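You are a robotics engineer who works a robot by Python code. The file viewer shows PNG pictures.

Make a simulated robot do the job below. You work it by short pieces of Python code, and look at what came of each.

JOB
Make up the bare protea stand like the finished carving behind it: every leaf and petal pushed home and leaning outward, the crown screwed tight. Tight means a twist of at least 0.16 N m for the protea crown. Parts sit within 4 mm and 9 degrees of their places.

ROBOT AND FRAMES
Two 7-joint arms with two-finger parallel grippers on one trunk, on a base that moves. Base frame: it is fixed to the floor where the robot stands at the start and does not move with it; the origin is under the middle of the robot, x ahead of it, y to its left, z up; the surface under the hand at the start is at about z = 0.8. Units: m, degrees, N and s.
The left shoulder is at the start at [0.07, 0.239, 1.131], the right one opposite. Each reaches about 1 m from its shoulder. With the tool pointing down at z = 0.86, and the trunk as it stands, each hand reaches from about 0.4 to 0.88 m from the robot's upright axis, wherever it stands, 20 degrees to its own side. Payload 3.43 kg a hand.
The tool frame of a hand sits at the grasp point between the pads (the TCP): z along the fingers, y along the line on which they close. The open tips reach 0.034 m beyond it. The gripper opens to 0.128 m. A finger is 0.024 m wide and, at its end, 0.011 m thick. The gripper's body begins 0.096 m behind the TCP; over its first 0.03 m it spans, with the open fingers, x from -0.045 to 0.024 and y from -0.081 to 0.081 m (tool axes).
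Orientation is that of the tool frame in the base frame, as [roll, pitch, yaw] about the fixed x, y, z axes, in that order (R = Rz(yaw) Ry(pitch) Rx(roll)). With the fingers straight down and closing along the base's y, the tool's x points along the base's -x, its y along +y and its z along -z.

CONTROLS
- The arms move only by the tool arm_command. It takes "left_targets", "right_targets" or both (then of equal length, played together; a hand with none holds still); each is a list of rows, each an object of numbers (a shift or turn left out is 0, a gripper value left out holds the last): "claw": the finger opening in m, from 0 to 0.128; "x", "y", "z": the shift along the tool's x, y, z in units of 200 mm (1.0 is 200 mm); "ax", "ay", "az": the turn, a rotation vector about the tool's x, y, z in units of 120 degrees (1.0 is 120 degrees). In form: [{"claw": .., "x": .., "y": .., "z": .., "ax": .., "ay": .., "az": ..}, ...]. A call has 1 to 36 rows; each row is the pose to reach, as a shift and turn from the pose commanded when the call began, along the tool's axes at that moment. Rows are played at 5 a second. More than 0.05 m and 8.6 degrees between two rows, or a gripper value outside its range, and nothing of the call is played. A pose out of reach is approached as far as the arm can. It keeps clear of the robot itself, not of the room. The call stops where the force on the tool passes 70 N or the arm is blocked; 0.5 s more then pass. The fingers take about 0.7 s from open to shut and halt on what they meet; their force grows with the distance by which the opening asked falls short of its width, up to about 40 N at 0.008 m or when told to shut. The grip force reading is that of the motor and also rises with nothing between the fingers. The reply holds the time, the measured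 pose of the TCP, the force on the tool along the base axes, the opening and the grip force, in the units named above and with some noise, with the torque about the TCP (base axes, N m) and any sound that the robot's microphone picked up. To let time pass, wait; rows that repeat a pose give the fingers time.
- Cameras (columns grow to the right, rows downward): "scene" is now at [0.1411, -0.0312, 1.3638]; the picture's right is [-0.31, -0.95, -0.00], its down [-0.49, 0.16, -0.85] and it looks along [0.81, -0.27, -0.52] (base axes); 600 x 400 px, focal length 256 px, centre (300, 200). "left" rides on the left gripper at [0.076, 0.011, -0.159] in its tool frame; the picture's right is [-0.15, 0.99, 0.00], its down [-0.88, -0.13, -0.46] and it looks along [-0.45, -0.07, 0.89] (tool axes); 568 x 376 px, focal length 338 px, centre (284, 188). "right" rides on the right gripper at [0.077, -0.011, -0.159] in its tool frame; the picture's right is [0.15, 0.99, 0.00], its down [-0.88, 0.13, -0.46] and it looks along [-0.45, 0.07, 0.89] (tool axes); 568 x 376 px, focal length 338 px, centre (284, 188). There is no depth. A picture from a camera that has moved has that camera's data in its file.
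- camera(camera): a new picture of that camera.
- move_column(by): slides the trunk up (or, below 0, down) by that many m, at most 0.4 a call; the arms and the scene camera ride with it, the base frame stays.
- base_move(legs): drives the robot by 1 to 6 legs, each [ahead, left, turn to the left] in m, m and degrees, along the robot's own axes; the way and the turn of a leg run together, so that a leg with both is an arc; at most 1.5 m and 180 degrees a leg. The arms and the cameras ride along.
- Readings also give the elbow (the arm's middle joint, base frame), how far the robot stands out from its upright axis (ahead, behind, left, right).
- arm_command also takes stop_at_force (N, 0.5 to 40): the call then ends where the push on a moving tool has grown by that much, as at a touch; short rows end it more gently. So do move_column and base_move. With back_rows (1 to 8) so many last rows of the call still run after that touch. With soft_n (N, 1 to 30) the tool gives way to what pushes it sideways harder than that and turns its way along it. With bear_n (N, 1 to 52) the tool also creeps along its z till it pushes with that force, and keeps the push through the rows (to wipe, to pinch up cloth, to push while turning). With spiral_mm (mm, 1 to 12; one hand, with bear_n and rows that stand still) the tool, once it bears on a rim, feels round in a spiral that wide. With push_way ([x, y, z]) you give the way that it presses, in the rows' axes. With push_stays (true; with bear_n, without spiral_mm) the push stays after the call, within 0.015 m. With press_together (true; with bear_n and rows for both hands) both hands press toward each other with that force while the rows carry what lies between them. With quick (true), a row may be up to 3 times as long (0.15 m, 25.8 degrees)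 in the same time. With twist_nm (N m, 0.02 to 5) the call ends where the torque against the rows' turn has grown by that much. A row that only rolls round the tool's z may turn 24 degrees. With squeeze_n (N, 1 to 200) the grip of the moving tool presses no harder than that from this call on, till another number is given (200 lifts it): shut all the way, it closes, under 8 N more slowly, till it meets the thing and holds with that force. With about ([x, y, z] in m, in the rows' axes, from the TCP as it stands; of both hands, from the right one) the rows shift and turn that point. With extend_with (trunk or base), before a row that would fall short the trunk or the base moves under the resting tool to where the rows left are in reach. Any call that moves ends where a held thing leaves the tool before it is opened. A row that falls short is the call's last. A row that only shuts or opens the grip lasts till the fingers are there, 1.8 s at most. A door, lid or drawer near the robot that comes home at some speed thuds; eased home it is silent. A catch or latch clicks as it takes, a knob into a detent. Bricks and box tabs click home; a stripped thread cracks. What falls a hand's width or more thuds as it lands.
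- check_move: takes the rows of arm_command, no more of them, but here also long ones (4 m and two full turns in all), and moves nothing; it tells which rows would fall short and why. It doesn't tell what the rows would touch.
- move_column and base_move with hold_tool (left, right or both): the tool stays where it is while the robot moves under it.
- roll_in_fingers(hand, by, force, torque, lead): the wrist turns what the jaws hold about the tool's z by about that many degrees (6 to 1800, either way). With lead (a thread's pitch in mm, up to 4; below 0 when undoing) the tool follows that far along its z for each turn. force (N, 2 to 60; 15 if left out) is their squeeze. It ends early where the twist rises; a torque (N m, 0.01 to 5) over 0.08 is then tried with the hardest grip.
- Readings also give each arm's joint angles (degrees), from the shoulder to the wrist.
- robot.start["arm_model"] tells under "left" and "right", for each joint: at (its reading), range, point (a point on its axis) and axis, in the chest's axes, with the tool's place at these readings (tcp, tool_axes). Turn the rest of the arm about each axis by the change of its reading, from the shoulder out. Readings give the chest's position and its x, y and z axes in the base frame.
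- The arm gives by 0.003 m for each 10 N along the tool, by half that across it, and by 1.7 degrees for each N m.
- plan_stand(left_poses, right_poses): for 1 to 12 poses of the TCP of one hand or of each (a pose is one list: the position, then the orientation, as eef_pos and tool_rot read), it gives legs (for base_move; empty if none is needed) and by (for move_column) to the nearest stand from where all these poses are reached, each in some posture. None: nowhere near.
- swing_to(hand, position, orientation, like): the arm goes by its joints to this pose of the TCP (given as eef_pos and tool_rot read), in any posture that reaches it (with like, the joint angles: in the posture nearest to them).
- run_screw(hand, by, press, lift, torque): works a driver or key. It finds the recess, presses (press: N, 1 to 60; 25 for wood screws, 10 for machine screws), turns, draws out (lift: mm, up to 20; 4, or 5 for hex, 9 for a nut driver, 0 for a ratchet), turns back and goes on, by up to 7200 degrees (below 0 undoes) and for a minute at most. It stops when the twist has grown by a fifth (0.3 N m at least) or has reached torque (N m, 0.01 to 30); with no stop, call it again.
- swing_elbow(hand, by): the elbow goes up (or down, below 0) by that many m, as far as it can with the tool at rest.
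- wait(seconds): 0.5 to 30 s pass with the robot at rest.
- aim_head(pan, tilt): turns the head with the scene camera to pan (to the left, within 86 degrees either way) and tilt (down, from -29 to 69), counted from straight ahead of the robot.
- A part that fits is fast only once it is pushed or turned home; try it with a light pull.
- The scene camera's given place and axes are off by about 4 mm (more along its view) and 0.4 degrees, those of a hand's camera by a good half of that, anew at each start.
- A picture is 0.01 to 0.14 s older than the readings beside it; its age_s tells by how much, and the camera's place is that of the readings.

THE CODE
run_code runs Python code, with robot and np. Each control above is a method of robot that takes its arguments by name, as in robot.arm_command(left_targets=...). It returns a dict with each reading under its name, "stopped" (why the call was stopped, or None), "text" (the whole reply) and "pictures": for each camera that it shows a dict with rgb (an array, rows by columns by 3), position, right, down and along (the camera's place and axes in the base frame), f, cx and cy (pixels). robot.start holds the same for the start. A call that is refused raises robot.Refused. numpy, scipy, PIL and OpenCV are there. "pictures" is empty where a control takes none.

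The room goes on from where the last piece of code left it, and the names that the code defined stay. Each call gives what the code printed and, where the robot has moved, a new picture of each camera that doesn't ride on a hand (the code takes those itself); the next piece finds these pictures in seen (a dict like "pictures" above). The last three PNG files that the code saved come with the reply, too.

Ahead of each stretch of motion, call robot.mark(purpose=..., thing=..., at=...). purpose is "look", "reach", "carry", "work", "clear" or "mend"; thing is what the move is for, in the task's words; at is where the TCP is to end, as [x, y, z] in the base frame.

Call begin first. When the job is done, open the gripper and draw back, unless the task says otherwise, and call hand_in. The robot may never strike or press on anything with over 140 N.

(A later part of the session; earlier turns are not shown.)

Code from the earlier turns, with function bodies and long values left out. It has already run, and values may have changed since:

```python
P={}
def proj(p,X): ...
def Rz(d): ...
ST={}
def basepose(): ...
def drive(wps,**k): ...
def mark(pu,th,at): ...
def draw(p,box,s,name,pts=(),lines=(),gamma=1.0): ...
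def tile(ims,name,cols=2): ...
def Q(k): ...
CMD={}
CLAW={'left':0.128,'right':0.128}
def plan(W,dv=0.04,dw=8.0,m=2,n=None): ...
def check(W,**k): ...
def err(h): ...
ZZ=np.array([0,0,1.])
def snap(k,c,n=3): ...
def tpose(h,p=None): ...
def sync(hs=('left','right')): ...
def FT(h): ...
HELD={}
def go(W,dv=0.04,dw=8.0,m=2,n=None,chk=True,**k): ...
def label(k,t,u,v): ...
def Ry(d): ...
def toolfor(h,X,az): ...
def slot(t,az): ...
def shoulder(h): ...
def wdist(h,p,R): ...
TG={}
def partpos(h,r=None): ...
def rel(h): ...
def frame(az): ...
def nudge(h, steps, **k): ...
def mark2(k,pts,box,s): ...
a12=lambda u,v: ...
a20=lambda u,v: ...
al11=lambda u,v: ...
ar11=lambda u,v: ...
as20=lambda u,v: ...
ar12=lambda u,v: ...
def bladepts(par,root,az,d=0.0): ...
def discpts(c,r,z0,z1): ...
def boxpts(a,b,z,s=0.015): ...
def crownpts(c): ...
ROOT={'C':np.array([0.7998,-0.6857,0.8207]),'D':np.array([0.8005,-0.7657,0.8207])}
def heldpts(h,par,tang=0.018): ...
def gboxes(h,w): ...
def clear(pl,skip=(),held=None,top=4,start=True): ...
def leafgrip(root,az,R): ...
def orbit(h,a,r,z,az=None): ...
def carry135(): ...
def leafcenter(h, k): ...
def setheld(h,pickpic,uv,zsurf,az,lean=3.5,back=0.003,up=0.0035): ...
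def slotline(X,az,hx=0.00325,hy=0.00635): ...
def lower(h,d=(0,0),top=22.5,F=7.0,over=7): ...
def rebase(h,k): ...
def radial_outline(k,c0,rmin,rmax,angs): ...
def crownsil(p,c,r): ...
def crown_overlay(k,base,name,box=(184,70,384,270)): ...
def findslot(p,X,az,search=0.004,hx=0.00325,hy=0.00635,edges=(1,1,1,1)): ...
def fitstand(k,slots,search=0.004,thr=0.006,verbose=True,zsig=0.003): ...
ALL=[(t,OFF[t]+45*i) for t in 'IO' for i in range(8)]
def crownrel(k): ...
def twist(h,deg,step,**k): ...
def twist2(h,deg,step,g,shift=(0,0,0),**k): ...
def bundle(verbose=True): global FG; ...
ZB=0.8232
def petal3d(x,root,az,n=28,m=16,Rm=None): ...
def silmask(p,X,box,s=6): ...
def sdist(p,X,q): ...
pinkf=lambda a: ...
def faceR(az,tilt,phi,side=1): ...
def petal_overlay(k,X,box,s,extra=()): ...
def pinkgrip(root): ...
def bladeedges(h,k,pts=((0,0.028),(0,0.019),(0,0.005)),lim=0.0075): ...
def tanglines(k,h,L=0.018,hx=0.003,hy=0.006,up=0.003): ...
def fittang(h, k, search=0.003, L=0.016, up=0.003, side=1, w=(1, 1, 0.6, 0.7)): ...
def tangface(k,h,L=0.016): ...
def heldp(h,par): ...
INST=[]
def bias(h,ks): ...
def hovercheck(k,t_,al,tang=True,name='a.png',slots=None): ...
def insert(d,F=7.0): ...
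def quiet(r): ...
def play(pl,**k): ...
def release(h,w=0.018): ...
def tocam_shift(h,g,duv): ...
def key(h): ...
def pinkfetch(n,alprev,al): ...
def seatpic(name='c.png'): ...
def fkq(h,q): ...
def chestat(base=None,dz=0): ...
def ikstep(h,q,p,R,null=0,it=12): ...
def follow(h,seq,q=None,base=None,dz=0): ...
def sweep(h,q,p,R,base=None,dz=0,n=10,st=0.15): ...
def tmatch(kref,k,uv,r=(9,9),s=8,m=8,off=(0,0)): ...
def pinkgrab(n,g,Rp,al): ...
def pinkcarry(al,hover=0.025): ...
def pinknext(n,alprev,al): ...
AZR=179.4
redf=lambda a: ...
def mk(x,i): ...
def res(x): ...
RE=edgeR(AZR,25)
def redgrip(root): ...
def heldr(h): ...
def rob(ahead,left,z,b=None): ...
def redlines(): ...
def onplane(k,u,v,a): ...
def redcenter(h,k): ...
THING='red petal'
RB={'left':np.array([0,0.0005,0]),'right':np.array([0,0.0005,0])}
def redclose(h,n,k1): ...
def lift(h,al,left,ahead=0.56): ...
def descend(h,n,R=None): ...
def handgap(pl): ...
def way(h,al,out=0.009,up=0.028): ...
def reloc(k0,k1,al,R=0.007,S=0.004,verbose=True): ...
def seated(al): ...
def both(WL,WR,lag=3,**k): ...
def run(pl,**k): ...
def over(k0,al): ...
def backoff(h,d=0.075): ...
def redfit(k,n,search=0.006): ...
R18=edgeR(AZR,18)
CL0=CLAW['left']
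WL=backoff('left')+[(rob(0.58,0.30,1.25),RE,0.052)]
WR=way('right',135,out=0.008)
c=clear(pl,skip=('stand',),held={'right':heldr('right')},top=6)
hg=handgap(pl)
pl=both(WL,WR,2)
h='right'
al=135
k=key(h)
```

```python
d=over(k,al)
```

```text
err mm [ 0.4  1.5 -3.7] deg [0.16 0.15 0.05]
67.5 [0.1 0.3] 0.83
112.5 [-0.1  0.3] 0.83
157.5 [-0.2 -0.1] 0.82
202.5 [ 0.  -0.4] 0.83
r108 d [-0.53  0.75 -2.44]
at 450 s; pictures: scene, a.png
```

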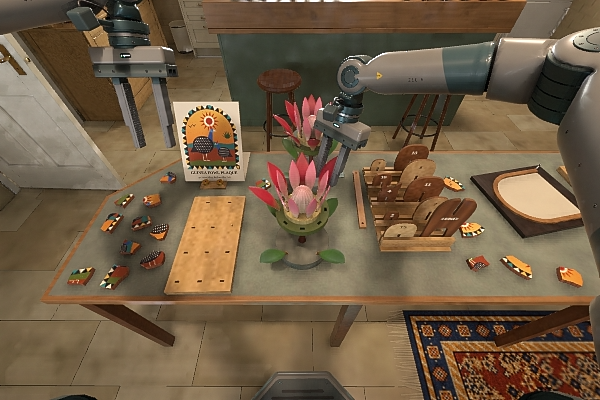

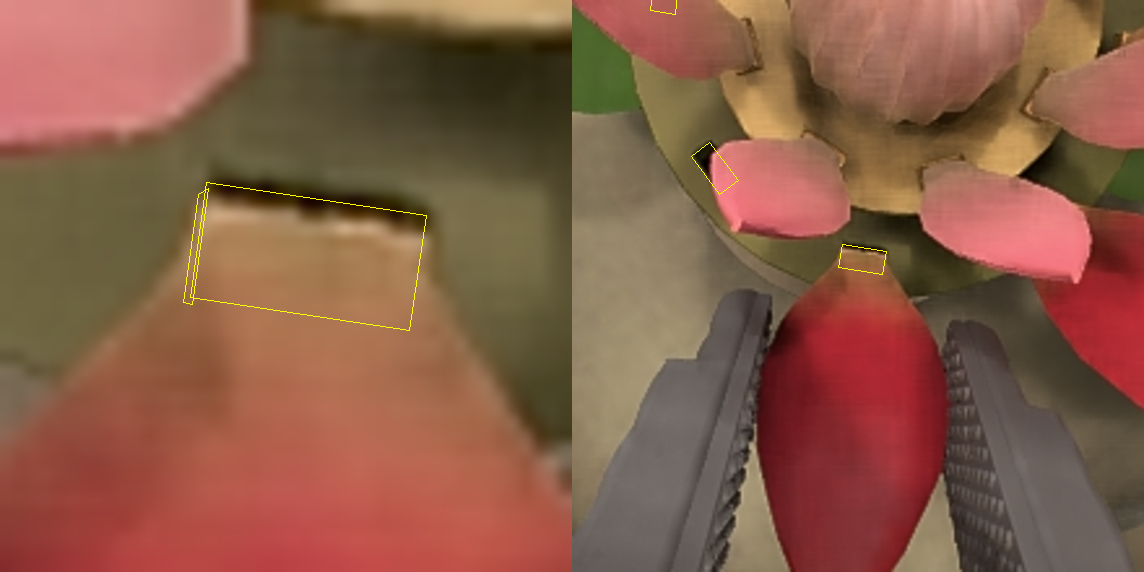

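```python
rest=insert(np.array([-0.6,0.6,-2.6]));print(rel(h));seatpic('c.png')
```

```text
['stopped in row 16 (right hand): the force on the tool changed by as much as was asked; the commanded pose now ']
stop at commanded foot depth 22.8 root above surface -1.6 F [-0.5  0.5  0.8]
part(cam) [ 1.8  0.8 -1.2] part(eef) [ 1.9  0.2 -2.1] cmd [ 1.9  0.6 -1.6] F [-0.5  0.5  0.8] T [-0.01 -0.01 -0.01] w 0.0397
at 454 s; pictures: scene, c.png
```

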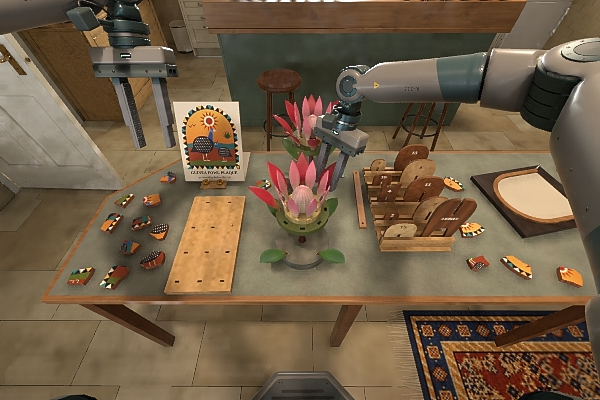

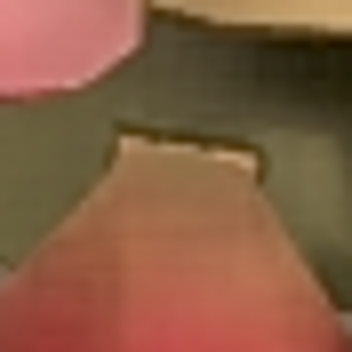

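```python
seated(al)
CL0=CLAW['right'];CLAW['right']=0.05
WR=backoff('right')+[(rob(0.58,-0.04,1.25),R18,0.052)];WL=[(rob(0.58,0.30,1.25),R18,0.052)]
pl=plan({'left':WL,'right':WR});c=clear(pl,skip=('stand',));print(handgap(pl),c);CLAW['right']=CL0;assert c[0][0]>=3
release('right',0.05);go({'left':WL,'right':WR})
mark('reach',THING,redgrip(ROOT['r12']))
r=drive([(1.50,0.72,180)]);print(r['stopped'],basepose());sync(['left','right'])
kl=key('left');snap(kl,'left',4);kr=key('right');snap(kr,'right',4)
ims=[]
for k,n in((kr,'r12'),(kr,'r11'),(kl,'r21'),(kl,'r11')):
    b=redfit(k,n);ims.append(draw(Q(k),tuple(b),7,None,pts=[ROOT[n]],lines=[slotline(ROOT[n]+ZZ*0.0035,AZR,0.003,0.006)]))
tile(ims,'a.png',cols=4)
for h_,n in(('right','r12'),('left','r21')):
    pl=plan({h_:descend(h_,n,R18)});print(clear(pl,skip=('rboard',)),wdist(h_,*pl[h_][-1][:2]))
print(RB)
```

```text
0.202 [(5, 'r', 'O135', 'tip-', 1), (10, 'r', 'O180', 'tip+', 0), (27, 'r', 'I112', 'fin-', 0), (28, 'r', 'I157', 'fin+', 0)]
None [  1.508    0.7374 179.8   ]
[(4, 'r', 'r12', 'tip+', 12), (8, 'r', 'r11', 'fin+', 12), (45, 'r', 'skel', 'fin-', 11), (68, 'r', 'r22', 'tip+', 11)] 0.6750739161593745
[(4, 'l', 'r21', 'tip+', 15), (4, 'l', 'r22', 'fin-', 15), (52, 'l', 'r12', 'fin-', 15), (54, 'l', 'r11', 'fin+', 15)] 0.7491222875506852
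{'left': array([-0.    ,  0.0021, -0.    ]), 'right': array([-0.    ,  0.0022,  0.    ])}
at 463 s; pictures: scene, a.png
```

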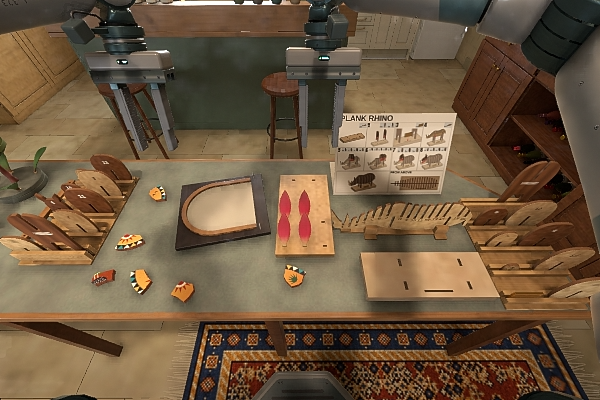

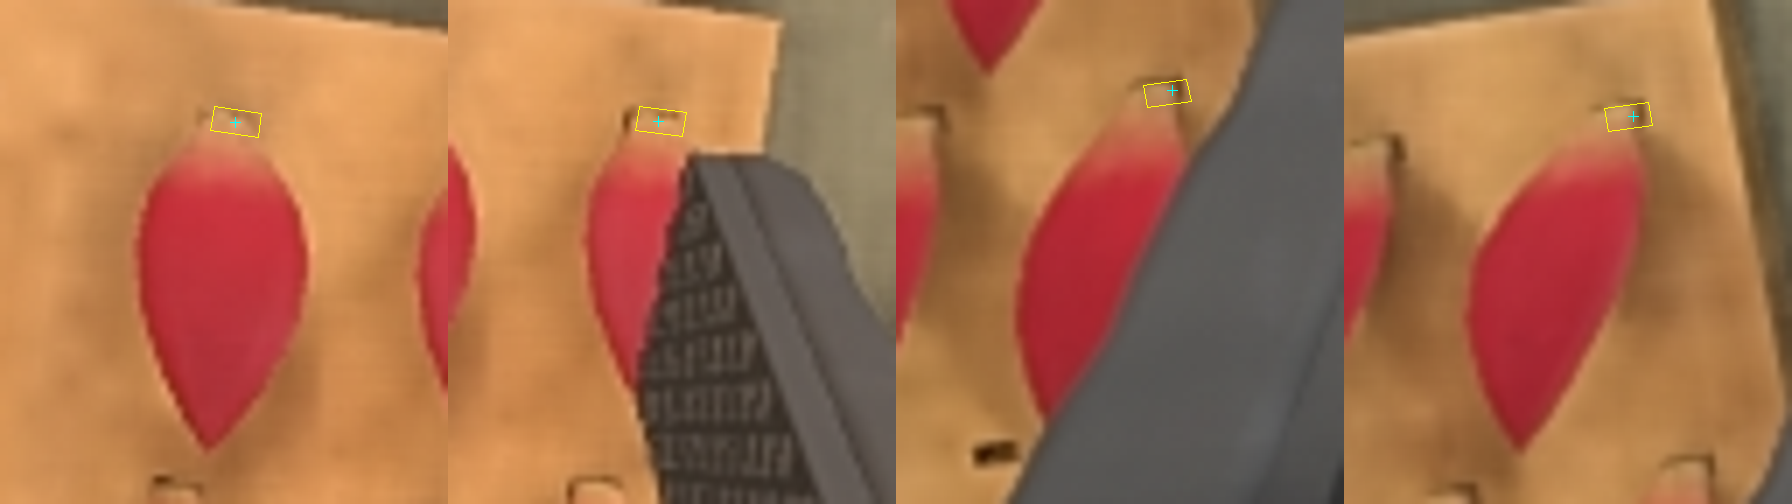

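```python
h='right';W={h:descend(h,'r12',R18)};pl=plan(W);pl['left']=[(*CMD['left'],0.052)]*len(pl[h]);print(handgap(pl))
mark('reach',THING,W[h][-1][0]);r=go(W);print(err(h),FT(h)[0].round(1))
k1=key(h);snap(k1,h,5);print(k1,(redcenter(h,k1)*1000).round(1));draw(Q(k1),(0,0,568,376),2,'b.png',pts=[ROOT['r12']])
```

```text
0.194
err mm [ 1.7 -0.7 -1.4] deg [ 0.19 -0.    0.16] [-0.6  0.5 -0.2]
r112 [[-18.5  21.9]
 [-18.1  21.1]
 [-17.6  20.2]]
at 466 s; pictures: scene, b.png
```

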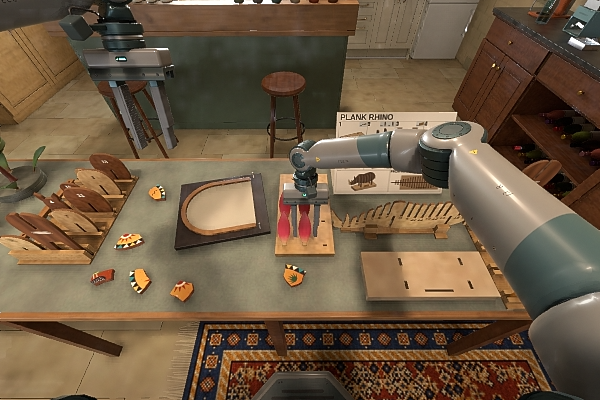

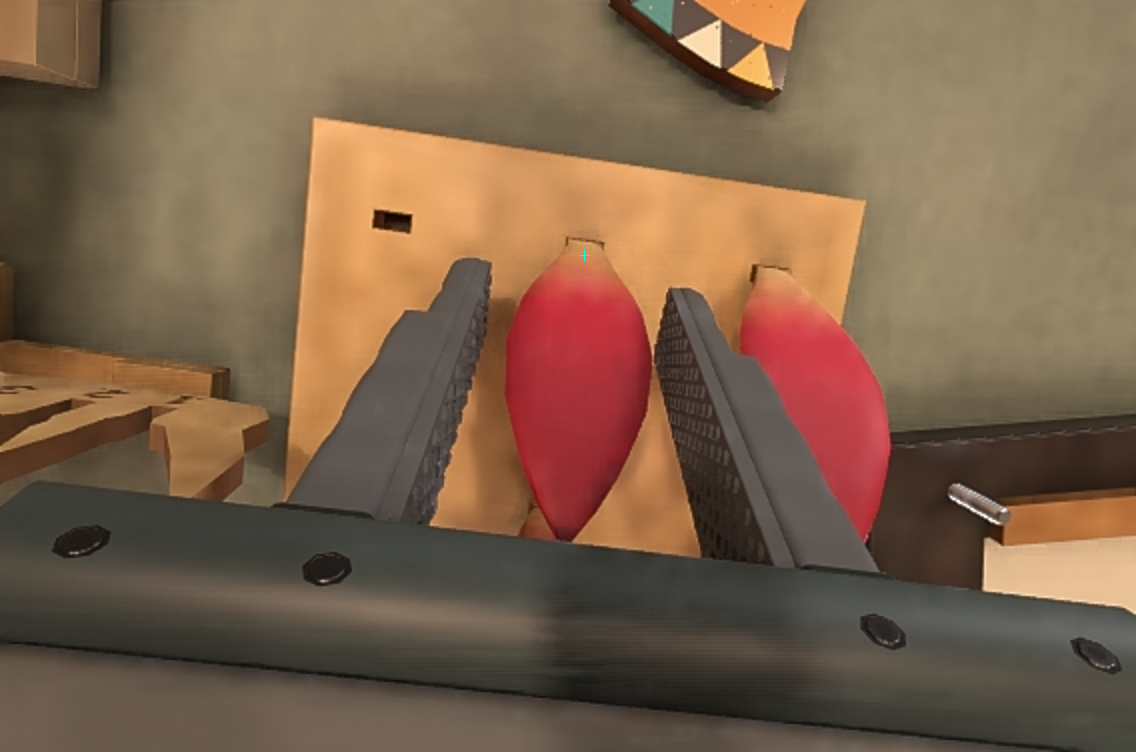

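```python
kR=redclose('right','r12',k1)
u,v=proj(Q(kR),ROOT['r12']).astype(int);draw(Q(kR),(u-24,v-20,u+24,v+20),16,'a.png',gamma=.9);print(kR,u-24,v-20)
WR=lift('right',90,-0.17,0.56);WL=descend('left','r11',R18)
for lag in(0,-2,-4,-6):
    pl=both(WL,WR,lag);print(lag,len(pl['left']),handgap(pl),clear(pl,skip=('rboard',),held={'right':heldr('right')}))
check({'right':WR})
```

```text
right r12 dy 1.5 width 39.1
w 0.0392 [-0.1  0.5  1.2]
r113 267 106
0 16 0.05 [(4, 'l', 'r11', 'tip+', 14), (13, 'r', 'r11', 'fin+', 0), (53, 'r', 'skel', 'fin-', 0), (60, 'r', 'r22', 'part', 0)]
-2 16 0.084 [(4, 'l', 'r11', 'tip+', 16), (13, 'r', 'r11', 'fin+', 0), (53, 'r', 'skel', 'fin-', 0), (60, 'r', 'r22', 'part', 0)]
-4 18 0.121 [(4, 'l', 'r11', 'tip+', 18), (13, 'r', 'r11', 'fin+', 0), (53, 'r', 'skel', 'fin-', 0), (60, 'r', 'r22', 'part', 0)]
-6 20 0.151 [(4, 'l', 'r11', 'tip+', 20), (13, 'r', 'r11', 'fin+', 0), (53, 'r', 'skel', 'fin-', 0), (60, 'r', 'r22', 'part', 0)]
16 every row is in reach
at 468 s; pictures: scene, a.png
```

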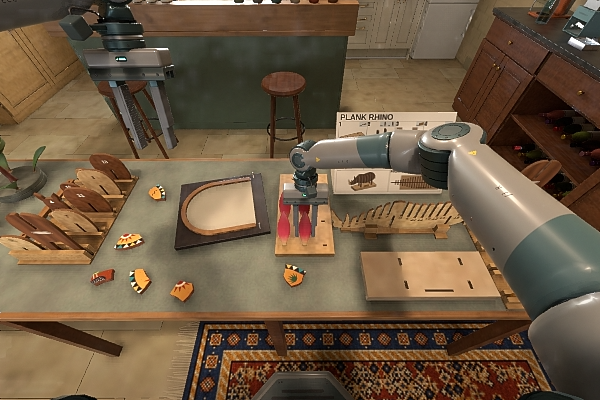

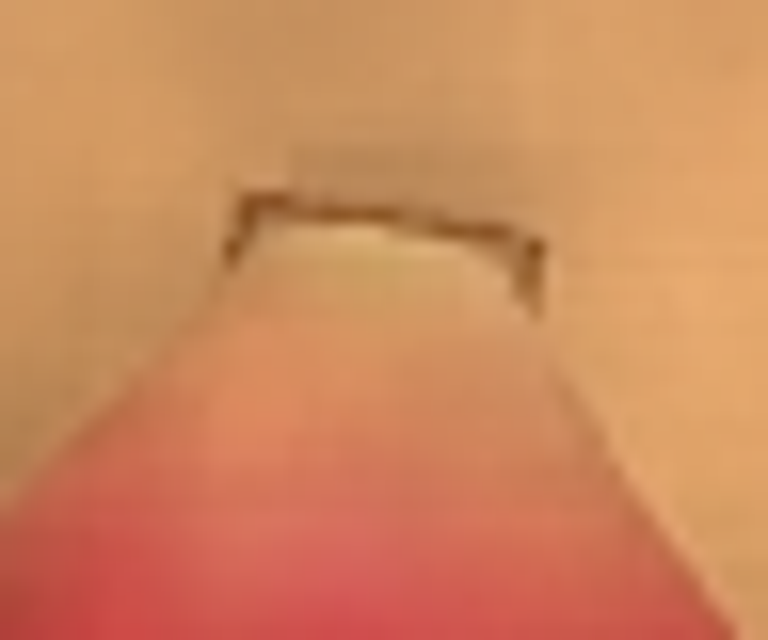

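```python
setheld('right',kR,(291.6,119.7),ZB,AZR,lean=2.2,back=0.0031,up=0.0);print((HELD['right']['g']*1000).round(1))
WR=lift('right',90,-0.17,0.56);pl=both(WL,WR,-4)
mark('reach',THING,WL[-1][0]);r=run(pl);print(err('left'),FT('left')[0].round(1),ST['right_grip_width'])
h='left';k1=key(h);snap(k1,h,5);print(k1,(redcenter(h,k1)*1000).round(1));draw(Q(k1),(0,0,568,376),2,'b.png',pts=[ROOT['r11']])
```

```text
[ 9.2  1.1 70.4]
err mm [-1.3 -1.6 -3.9] deg [-0.19  0.1   0.14] [-0.2  0.1 -0.2] 0.0392
l114 [[-21.1  20.9]
 [-20.2  20.5]
 [-19.4  20. ]]
at 473 s; pictures: scene, b.png
```

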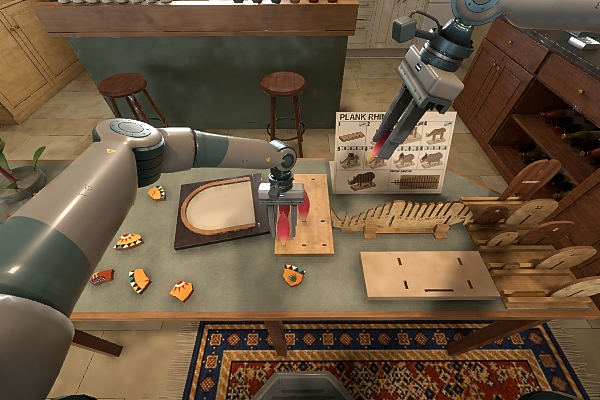

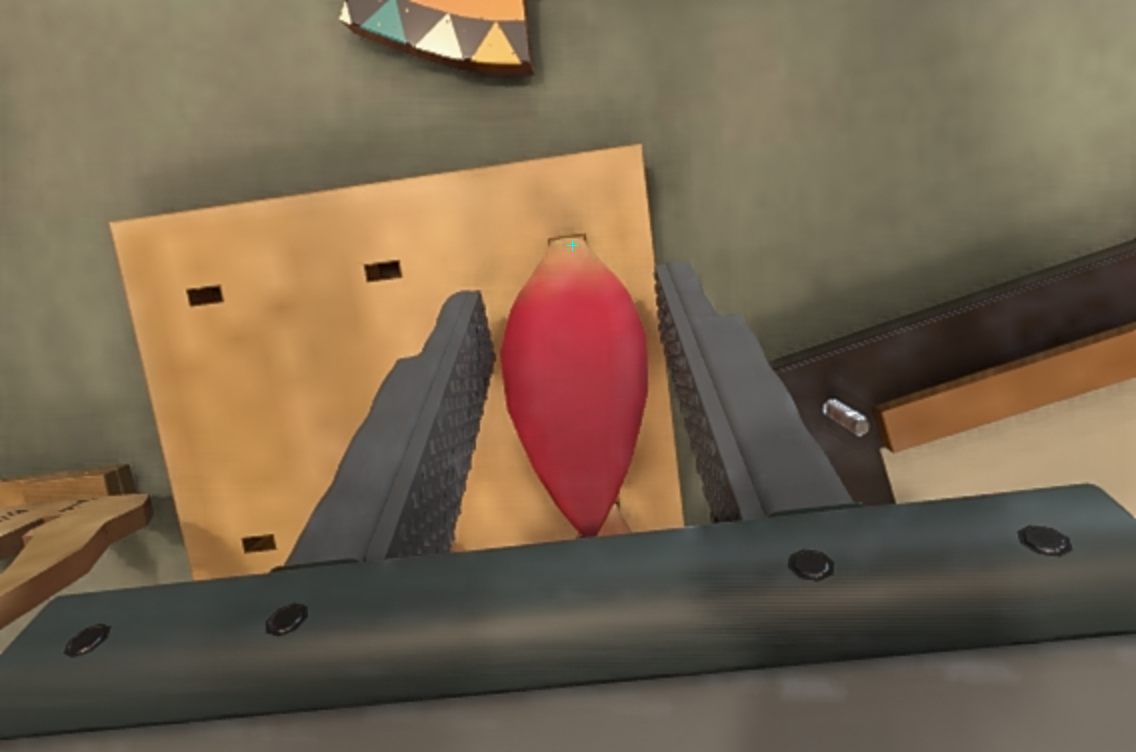

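```python
kL=redclose('left','r11',k1)
u,v=proj(Q(kL),ROOT['r11']).astype(int);draw(Q(kL),(u-24,v-20,u+24,v+20),16,'a.png',gamma=.9);print(kL,u-24,v-20)
def asif(W,b=(1.54,-0.42,180)):
    c=basepose();Rr=Rz(c[2]-b[2]);return [(np.r_[c[:2],0]+Rr@(w[0]-np.r_[b[:2],0]),Rr@w[1]) for w in W]
WL=lift('left',315,0.12,0.50);pl=plan({'left':WL});print(clear(pl,skip=('rboard',),held={'left':heldr('left')}))
pl['right']=[(*CMD['right'],0.04)]*len(pl['left']);print(handgap(pl))
check({'left':WL+asif(way('left',315)+[toolfor('left',*slot('O',315))])})
check({'right':asif(way('right',90)+[toolfor('right',*slot('O',90))])})
print([ (k_,ST[k_]) for k_ in ST if 'allow' in k_],ST['left_joint angles'],ST['right_joint angles'])
```

```text
left r11 dy 0.1 width 40.7
w 0.0394 [-0.6 -0.7  1.7]
l115 261 103
[(63, 'l', 'r21', 'part', 0), (72, 'l', 'r22', 'tip-', 0), (99, 'l', 'skel', 'body', 0), (238, 'l', 'card', 'body', 0)]
0.152
26 every row is in reach
8 every row is in reach
[("left joints allow a turn about the tool's z of", [40.0, -310.0]), ("right joints allow a turn about the tool's z of", [220.0, -150.0])] [80.3, 13.1, -112.9, 72.1, -75.3, 72.8, -124.9] [117.2, 44.8, -106.9, 110.1, -63.3, 72.1, -30.3]
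at 475 s; pictures: scene, a.png
```

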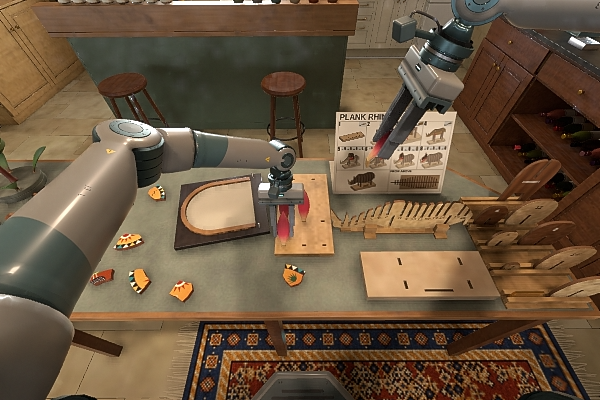

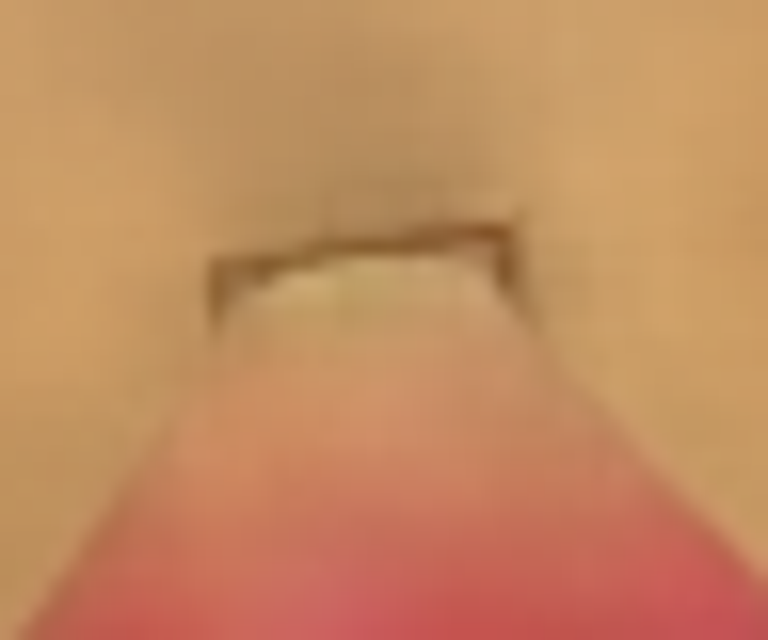

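```python
setheld('left',kL,(283.6,118.4),ZB,AZR,lean=2.2,back=0.0031,up=0.0);print((HELD['left']['g']*1000).round(1))
WL=lift('left',315,0.12,0.50);mark('carry',THING,toolfor('left',*slot('O',315))[0]);go({'left':WL})
print(ST['stands out'],ST['left_joint angles'],ST['left_elbow'])
r=drive([(1.54,-0.42,180)]);print(r['stopped'],basepose());sync(['left','right'])
def atstand():
    global kl,kr
    kl=key('left');snap(kl,'left',5);kr=key('right');snap(kr,'right',5)
    Ls=[slotline(*slot(a,b)) for a,b in ALL if (a,b) not in INST]
    tile([draw(Q(kl),(0,0,568,376),1.6,None,lines=Ls),draw(Q(kr),(0,0,568,376),1.6,None,lines=Ls)],'b.png')
    ims=[]
    for h_,k in (('left',kl),('right',kr)):
        u,v=proj(Q(k),partpos(h_,tpose(h_,P[k]))).astype(int)
        ims.append(draw(Q(k),(u-22,v-24,u+22,v+20),12,None,gamma=.8,lines=tangface(k,h_)))
    tile(ims,'a.png');print(CMD['left'][0],CMD['right'][0],ST['left_grip_width'],ST['right_grip_width'])
atstand()
```

```text
[11.4  0.3 68.6]
[0.622, 0.299, 0.553, 0.597] [132.5, 36.5, -120.0, 127.8, -74.0, 56.6, 37.7] [1.1702, -0.1855, 1.5759]
None [  1.5357  -0.4168 180.    ]
[ 1.0385 -0.5345  1.2464] [ 0.9784 -0.2438  1.246 ] 0.0394 0.0392
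at 485 s; pictures: scene, b.png, a.png
```

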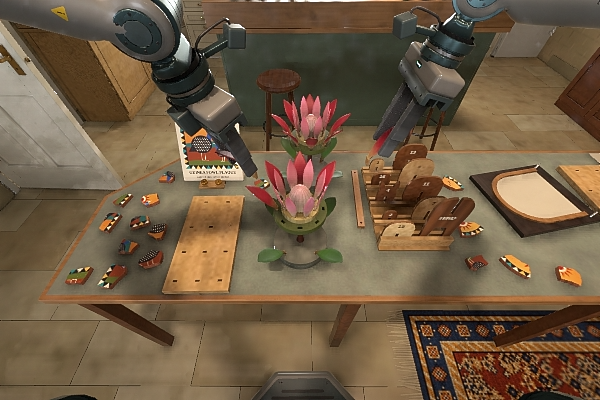

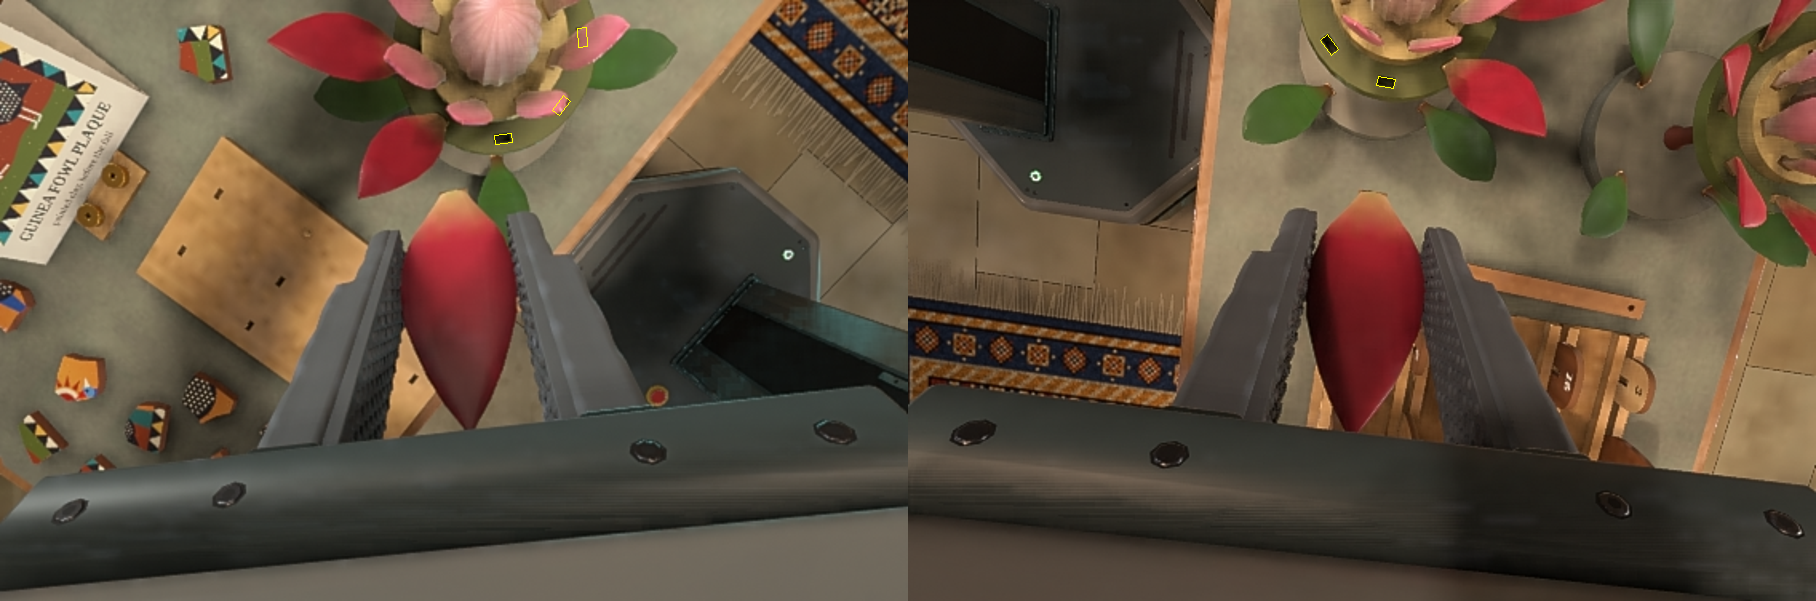

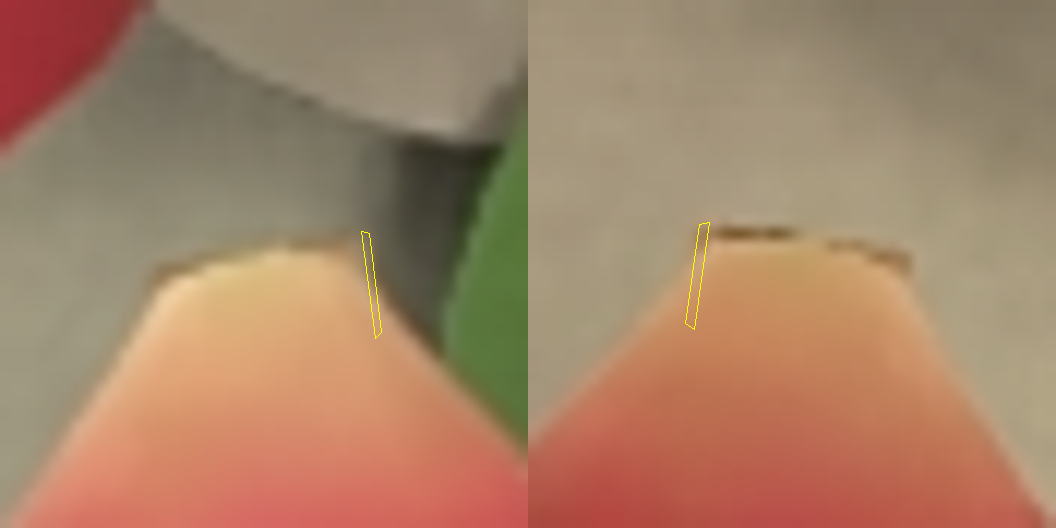

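```python
h='left';al=315;TG[h]=slot('O',al)
W={h:way(h,al,out=0.008,up=0.027)};pl=plan(W);c=clear(pl,skip=('stand',),held={h:heldr(h)});pl['right']=[(*CMD['right'],0.04)]*len(pl[h]);print(len(pl[h]),c,handgap(pl));assert c[0][0]>12
mark('carry',THING,W[h][-1][0]);go(W);print(err(h),FT(h)[0].round(1))
k=key(h);d=hovercheck(k,'O',al,tang=False)
```

```text
7 [(20, 'l', 'I337', 'part', 5), (21, 'l', 'O270', 'tip-', 7), (22, 'l', 'I292', 'part', 5), (37, 'l', 'crownS', 'part', 7)] 0.149
err mm [ 0.7 -1.9  0.4] deg [0.27 0.3  0.32] [-0.5 -0.4 -0.6]
l118 dxyz mm [-0.56 -0.47  0.01] dyaw -0.02 n 1 / 1 rms 0.0
slot - tang foot (rad,tan,up) [ -8.63   0.06 -11.61] part rot [0.1 0.2 0.2]
at 488 s; pictures: scene, a.png
```

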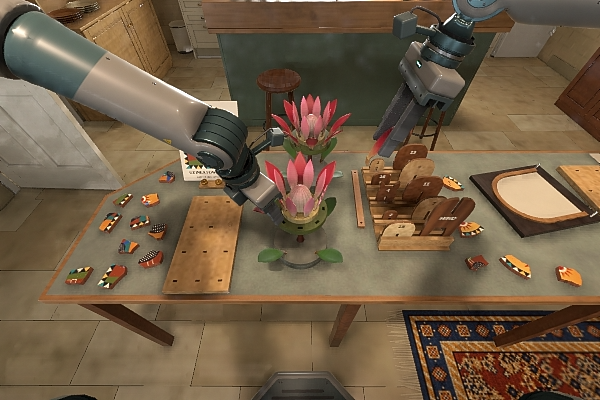

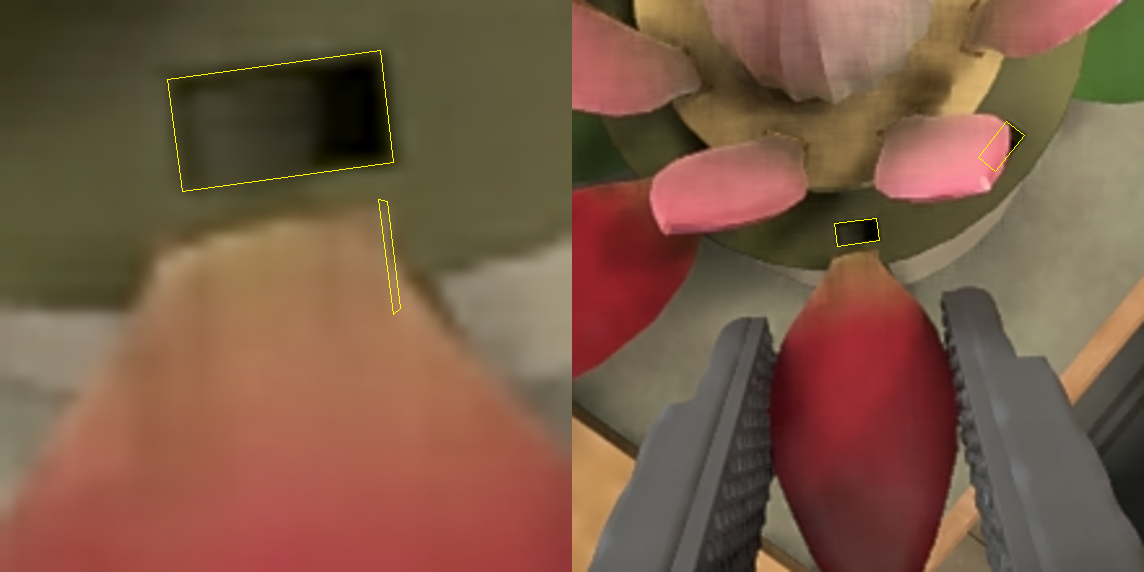

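```python
d=over(k,al)
```

```text
err mm [-0.5  0.7 -0.4] deg [ 0.2   0.09 -0.3 ]
247.5 [0.  0.4] 0.65
292.5 [-0.5  0.4] 0.55
337.5 [-0.1  0.2] 0.72
382.5 [-0.4  0.2] 0.76
l119 d [ 1.09 -0.73 -4.7 ]
at 489 s; pictures: scene, a.png
```

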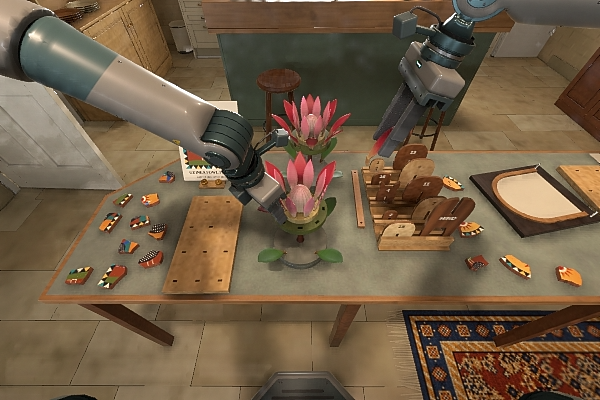

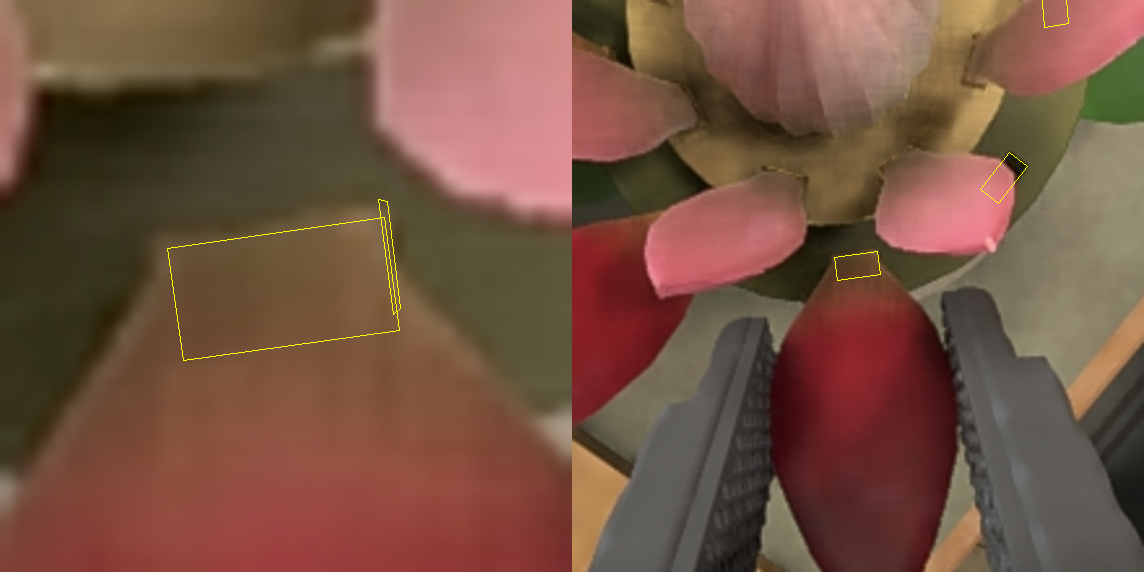

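```python
rest=insert(np.array([0.9,-0.6,-5.0]));print(rel(h));seatpic('c.png')
```

```text
['stopped in row 15 (left hand): the force on the tool changed by as much as was asked; the commanded pose now l']
stop at commanded foot depth 21.6 root above surface -0.1 F [ 0.2 -0.1 -0.2]
part(cam) [0.4 1.  0.4] part(eef) [ 0.3 -0.6 -0.7] cmd [ 0.4  0.3 -0.1] F [ 0.2 -0.1 -0.2] T [ 0.   -0.08  0.02] w 0.0394
at 493 s; pictures: scene, c.png
```

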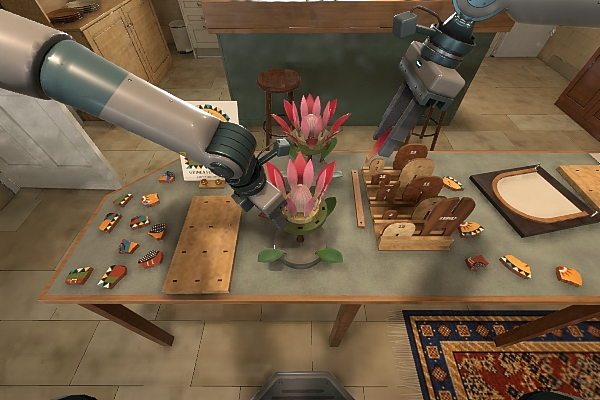

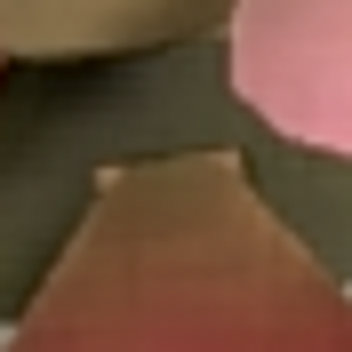

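```python
seated(al)
CL0=CLAW['left'];CLAW['left']=0.05
WL=backoff('left',0.085)+[(rob(0.56,0.32,1.25),R18,0.052)]
WR=way('right',90,out=0.008,up=0.027)
pl=both(WL,WR,5);c=clear(pl,skip=('stand',),held={'right':heldr('right')},top=6);hg=handgap(pl);print(len(pl['left']),hg,c);CLAW['left']=CL0
assert hg>0.06 and c[0][0]>=3 and min(x[0] for x in c if x[1]=='r')>12
release('left',0.05);pl=both(WL,WR,5)
h='right';al=90;TG[h]=slot('O',al);mark('carry',THING,WR[-1][0]);run(pl);print(err(h),FT(h)[0].round(1))
k=key(h);d=hovercheck(k,'O',al,tang=False);print(k)
```

```text
22 0.133 [(5, 'l', 'O315', 'tip-', 1), (8, 'l', 'O270', 'tip-', 0), (16, 'r', 'I112', 'part', 10), (16, 'r', 'I67', 'part', 10), (23, 'r', 'O135', 'tip+', 12), (26, 'l', 'I292', 'fin-', 0)]
err mm [1.  1.5 1.1] deg [0.21 0.16 0.24] [0.3 1.  0.2]
r121 dxyz mm [-0.08 -0.42  1.59] dyaw -0.22 n 2 / 2 rms 0.03
slot - tang foot (rad,tan,up) [-10.24   1.65  -9.79] part rot [ 0.1 -0.2  0.4]
r121
at 499 s; pictures: scene, a.png
```

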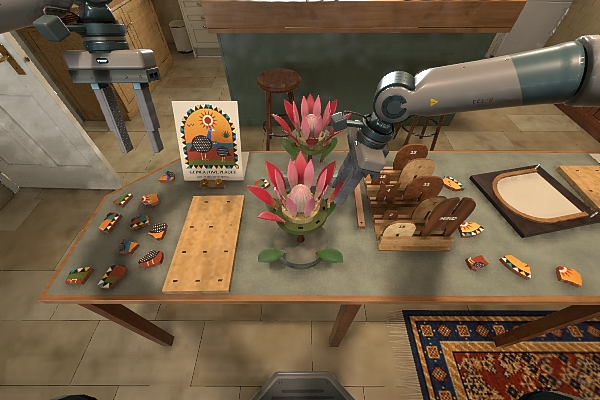

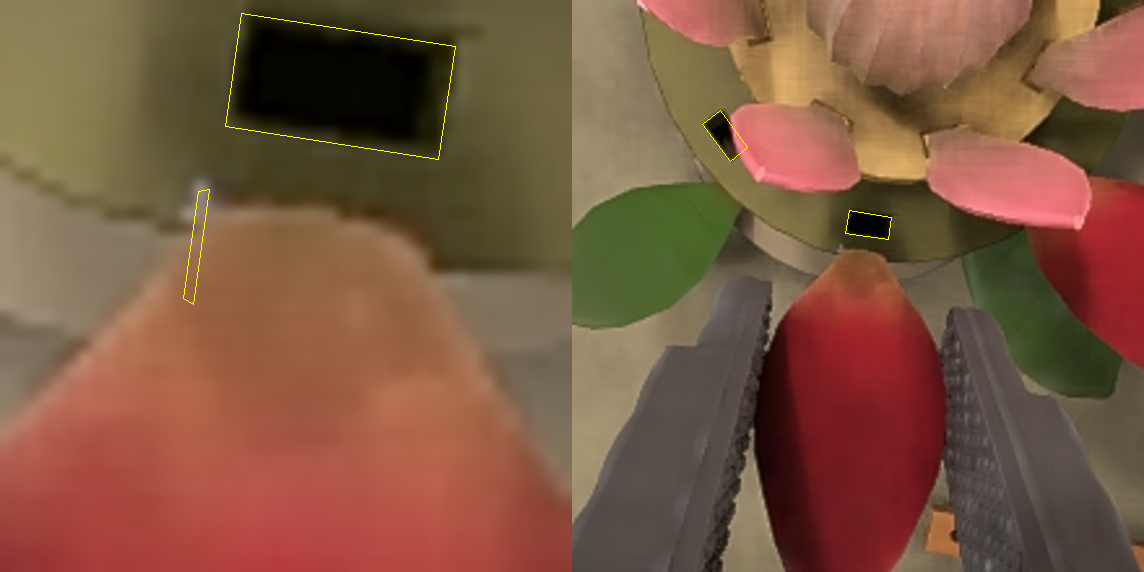

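```python
d=over(k,al)
```

```text
err mm [-1.3 -1.7  0.9] deg [-0.09 -0.22 -0.03]
22.5 [0.7 1.4] 0.77
67.5 [0.7 1. ] 0.74
112.5 [0.7 1.4] 0.77
157.5 [0.7 1. ] 0.81
r122 d [ 2.21 -0.65 -4.85]
at 500 s; pictures: scene, a.png
```

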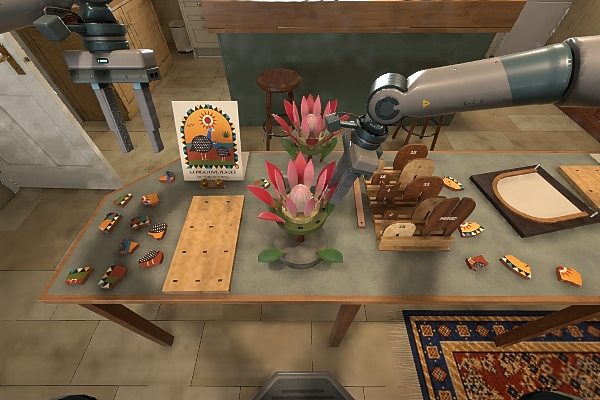

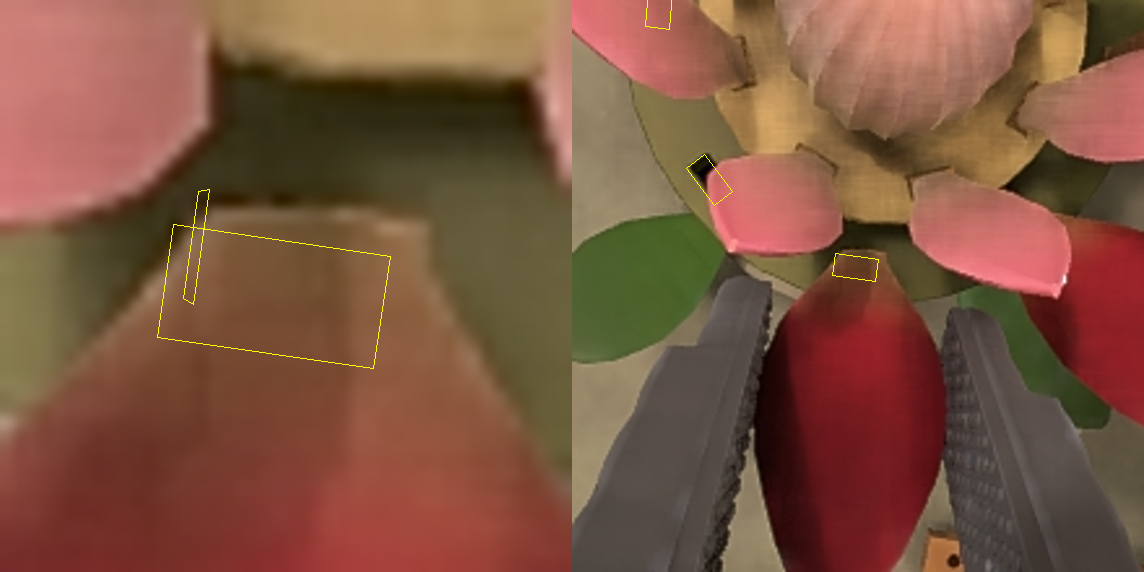

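```python
rest=insert(np.array([2.1,-0.65,-5.5]));print(rel(h));seatpic('c.png')
```

```text
stop at commanded foot depth None root above surface -7.5 F [ 0.2 -0.   6.7]
part(cam) [-0.8 -0.9 -3.2] part(eef) [-0.1 -0.8 -3.1] cmd [ 1.4 -1.9 -7.5] F [ 0.2 -0.   6.7] T [-0.05  0.08  0.02] w 0.0392
at 504 s; pictures: scene, c.png
```

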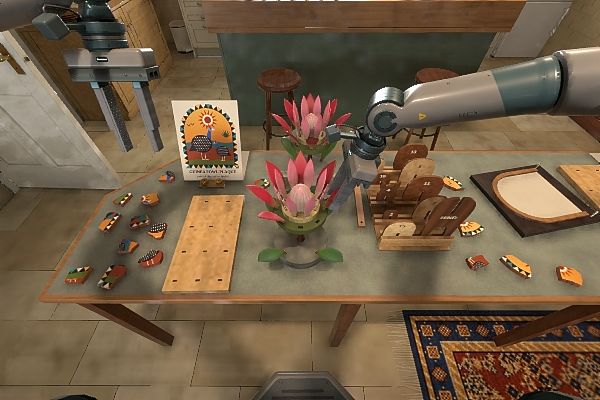

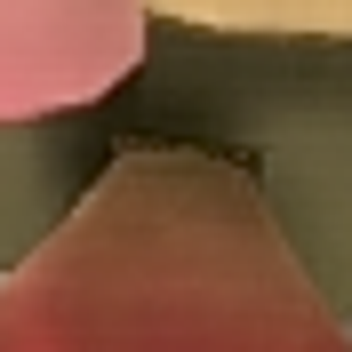

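```python
TG[h]=slot('O',al);seated(al);sync(['right'])
CL0=CLAW['right'];CLAW['right']=0.05
WR=backoff('right',0.085)+[(rob(0.60,-0.06,1.25),R18,0.052)];WL=[(rob(0.58,0.30,1.25),R18,0.052)]
pl=plan({'right':WR});c=clear(pl,skip=('stand',));print(c);CLAW['right']=CL0;assert c[0][0]>=3
release('right',0.05);go({'right':WR})
mark('reach',THING,redgrip(ROOT['r22']))
r=drive([(1.485,0.71,180)]);print(r['stopped'],basepose());sync(['left','right'])
kl=key('left');snap(kl,'left',4);kr=key('right');snap(kr,'right',4)
ims=[]
for k,n in((kr,'r22'),(kr,'r21'),(kl,'r22'),(kl,'r21')):
    b=redfit(k,n);ims.append(draw(Q(k),tuple(b),7,None,pts=[ROOT[n]],lines=[slotline(ROOT[n]+ZZ*0.0035,AZR,0.003,0.006)]))
tile(ims,'a.png',cols=4)
for h_,n in(('right','r22'),('left','r21')):
    pl=plan({h_:descend(h_,n,R18)});print(clear(pl,skip=('rboard',)),wdist(h_,*pl[h_][-1][:2]))
print(RB)
```

```text
[(4, 'r', 'O90', 'tip+', 1), (8, 'r', 'O135', 'tip+', 0), (23, 'r', 'I112', 'tip+', 0), (26, 'r', 'I67', 'tip-', 0)]
None [  1.4862   0.7005 180.2   ]
[(4, 'r', 'r22', 'tip+', 12), (8, 'r', 'r21', 'fin+', 12), (59, 'r', 'skel', 'tip-', 12), (136, 'r', 'card', 'body', 12)] 0.7252101019124885
[(4, 'l', 'r21', 'tip+', 16), (4, 'l', 'r22', 'fin-', 16), (116, 'l', 'skel', 'fin-', 16), (169, 'l', 'card', 'body', 16)] 0.7374525920418362
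{'left': array([-0.   ,  0.002, -0.   ]), 'right': array([-0.    ,  0.0016,  0.    ])}
at 515 s; pictures: scene, a.png
```

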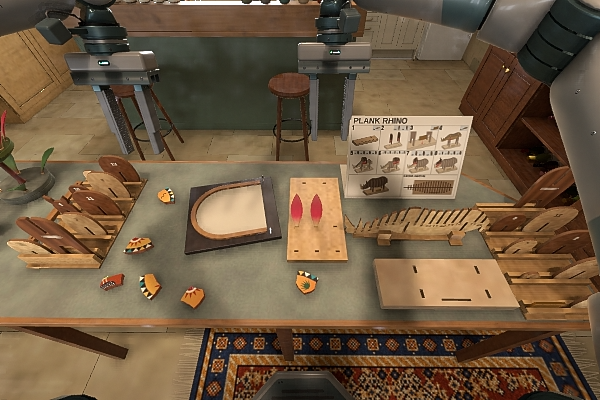

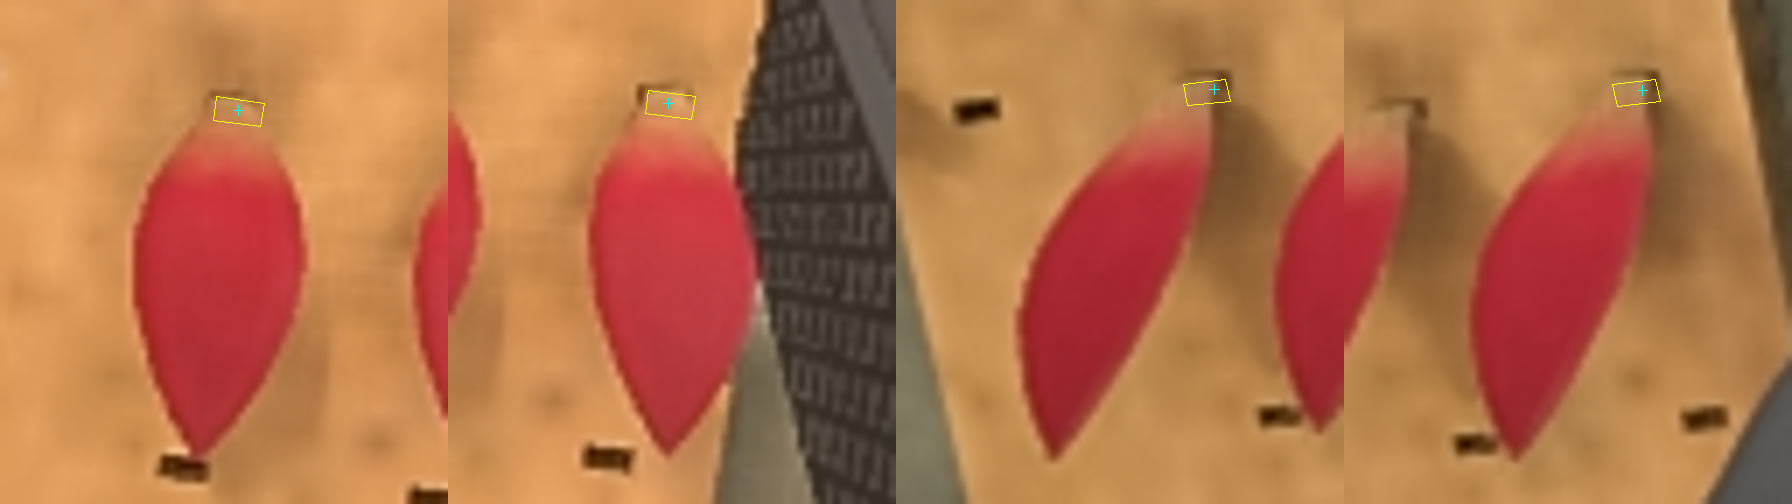

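```python
h='right';W={h:descend(h,'r22',R18)};pl=plan(W);pl['left']=[(*CMD['left'],0.052)]*len(pl[h]);print(handgap(pl))
mark('reach',THING,W[h][-1][0]);r=go(W);print(err(h),FT(h)[0].round(1))
k1=key(h);snap(k1,h,5);print(k1,(redcenter(h,k1)*1000).round(1));draw(Q(k1),(0,0,568,376),2,'b.png',pts=[ROOT['r22']])
```

```text
0.241
err mm [-0.3  0.9 -2.6] deg [0.  0.2 0.1] [ 0.4  0.1 -0.1]
r126 [[-19.5  22.1]
 [-19.1  21.6]
 [-18.7  20.8]]
at 519 s; pictures: scene, b.png
```

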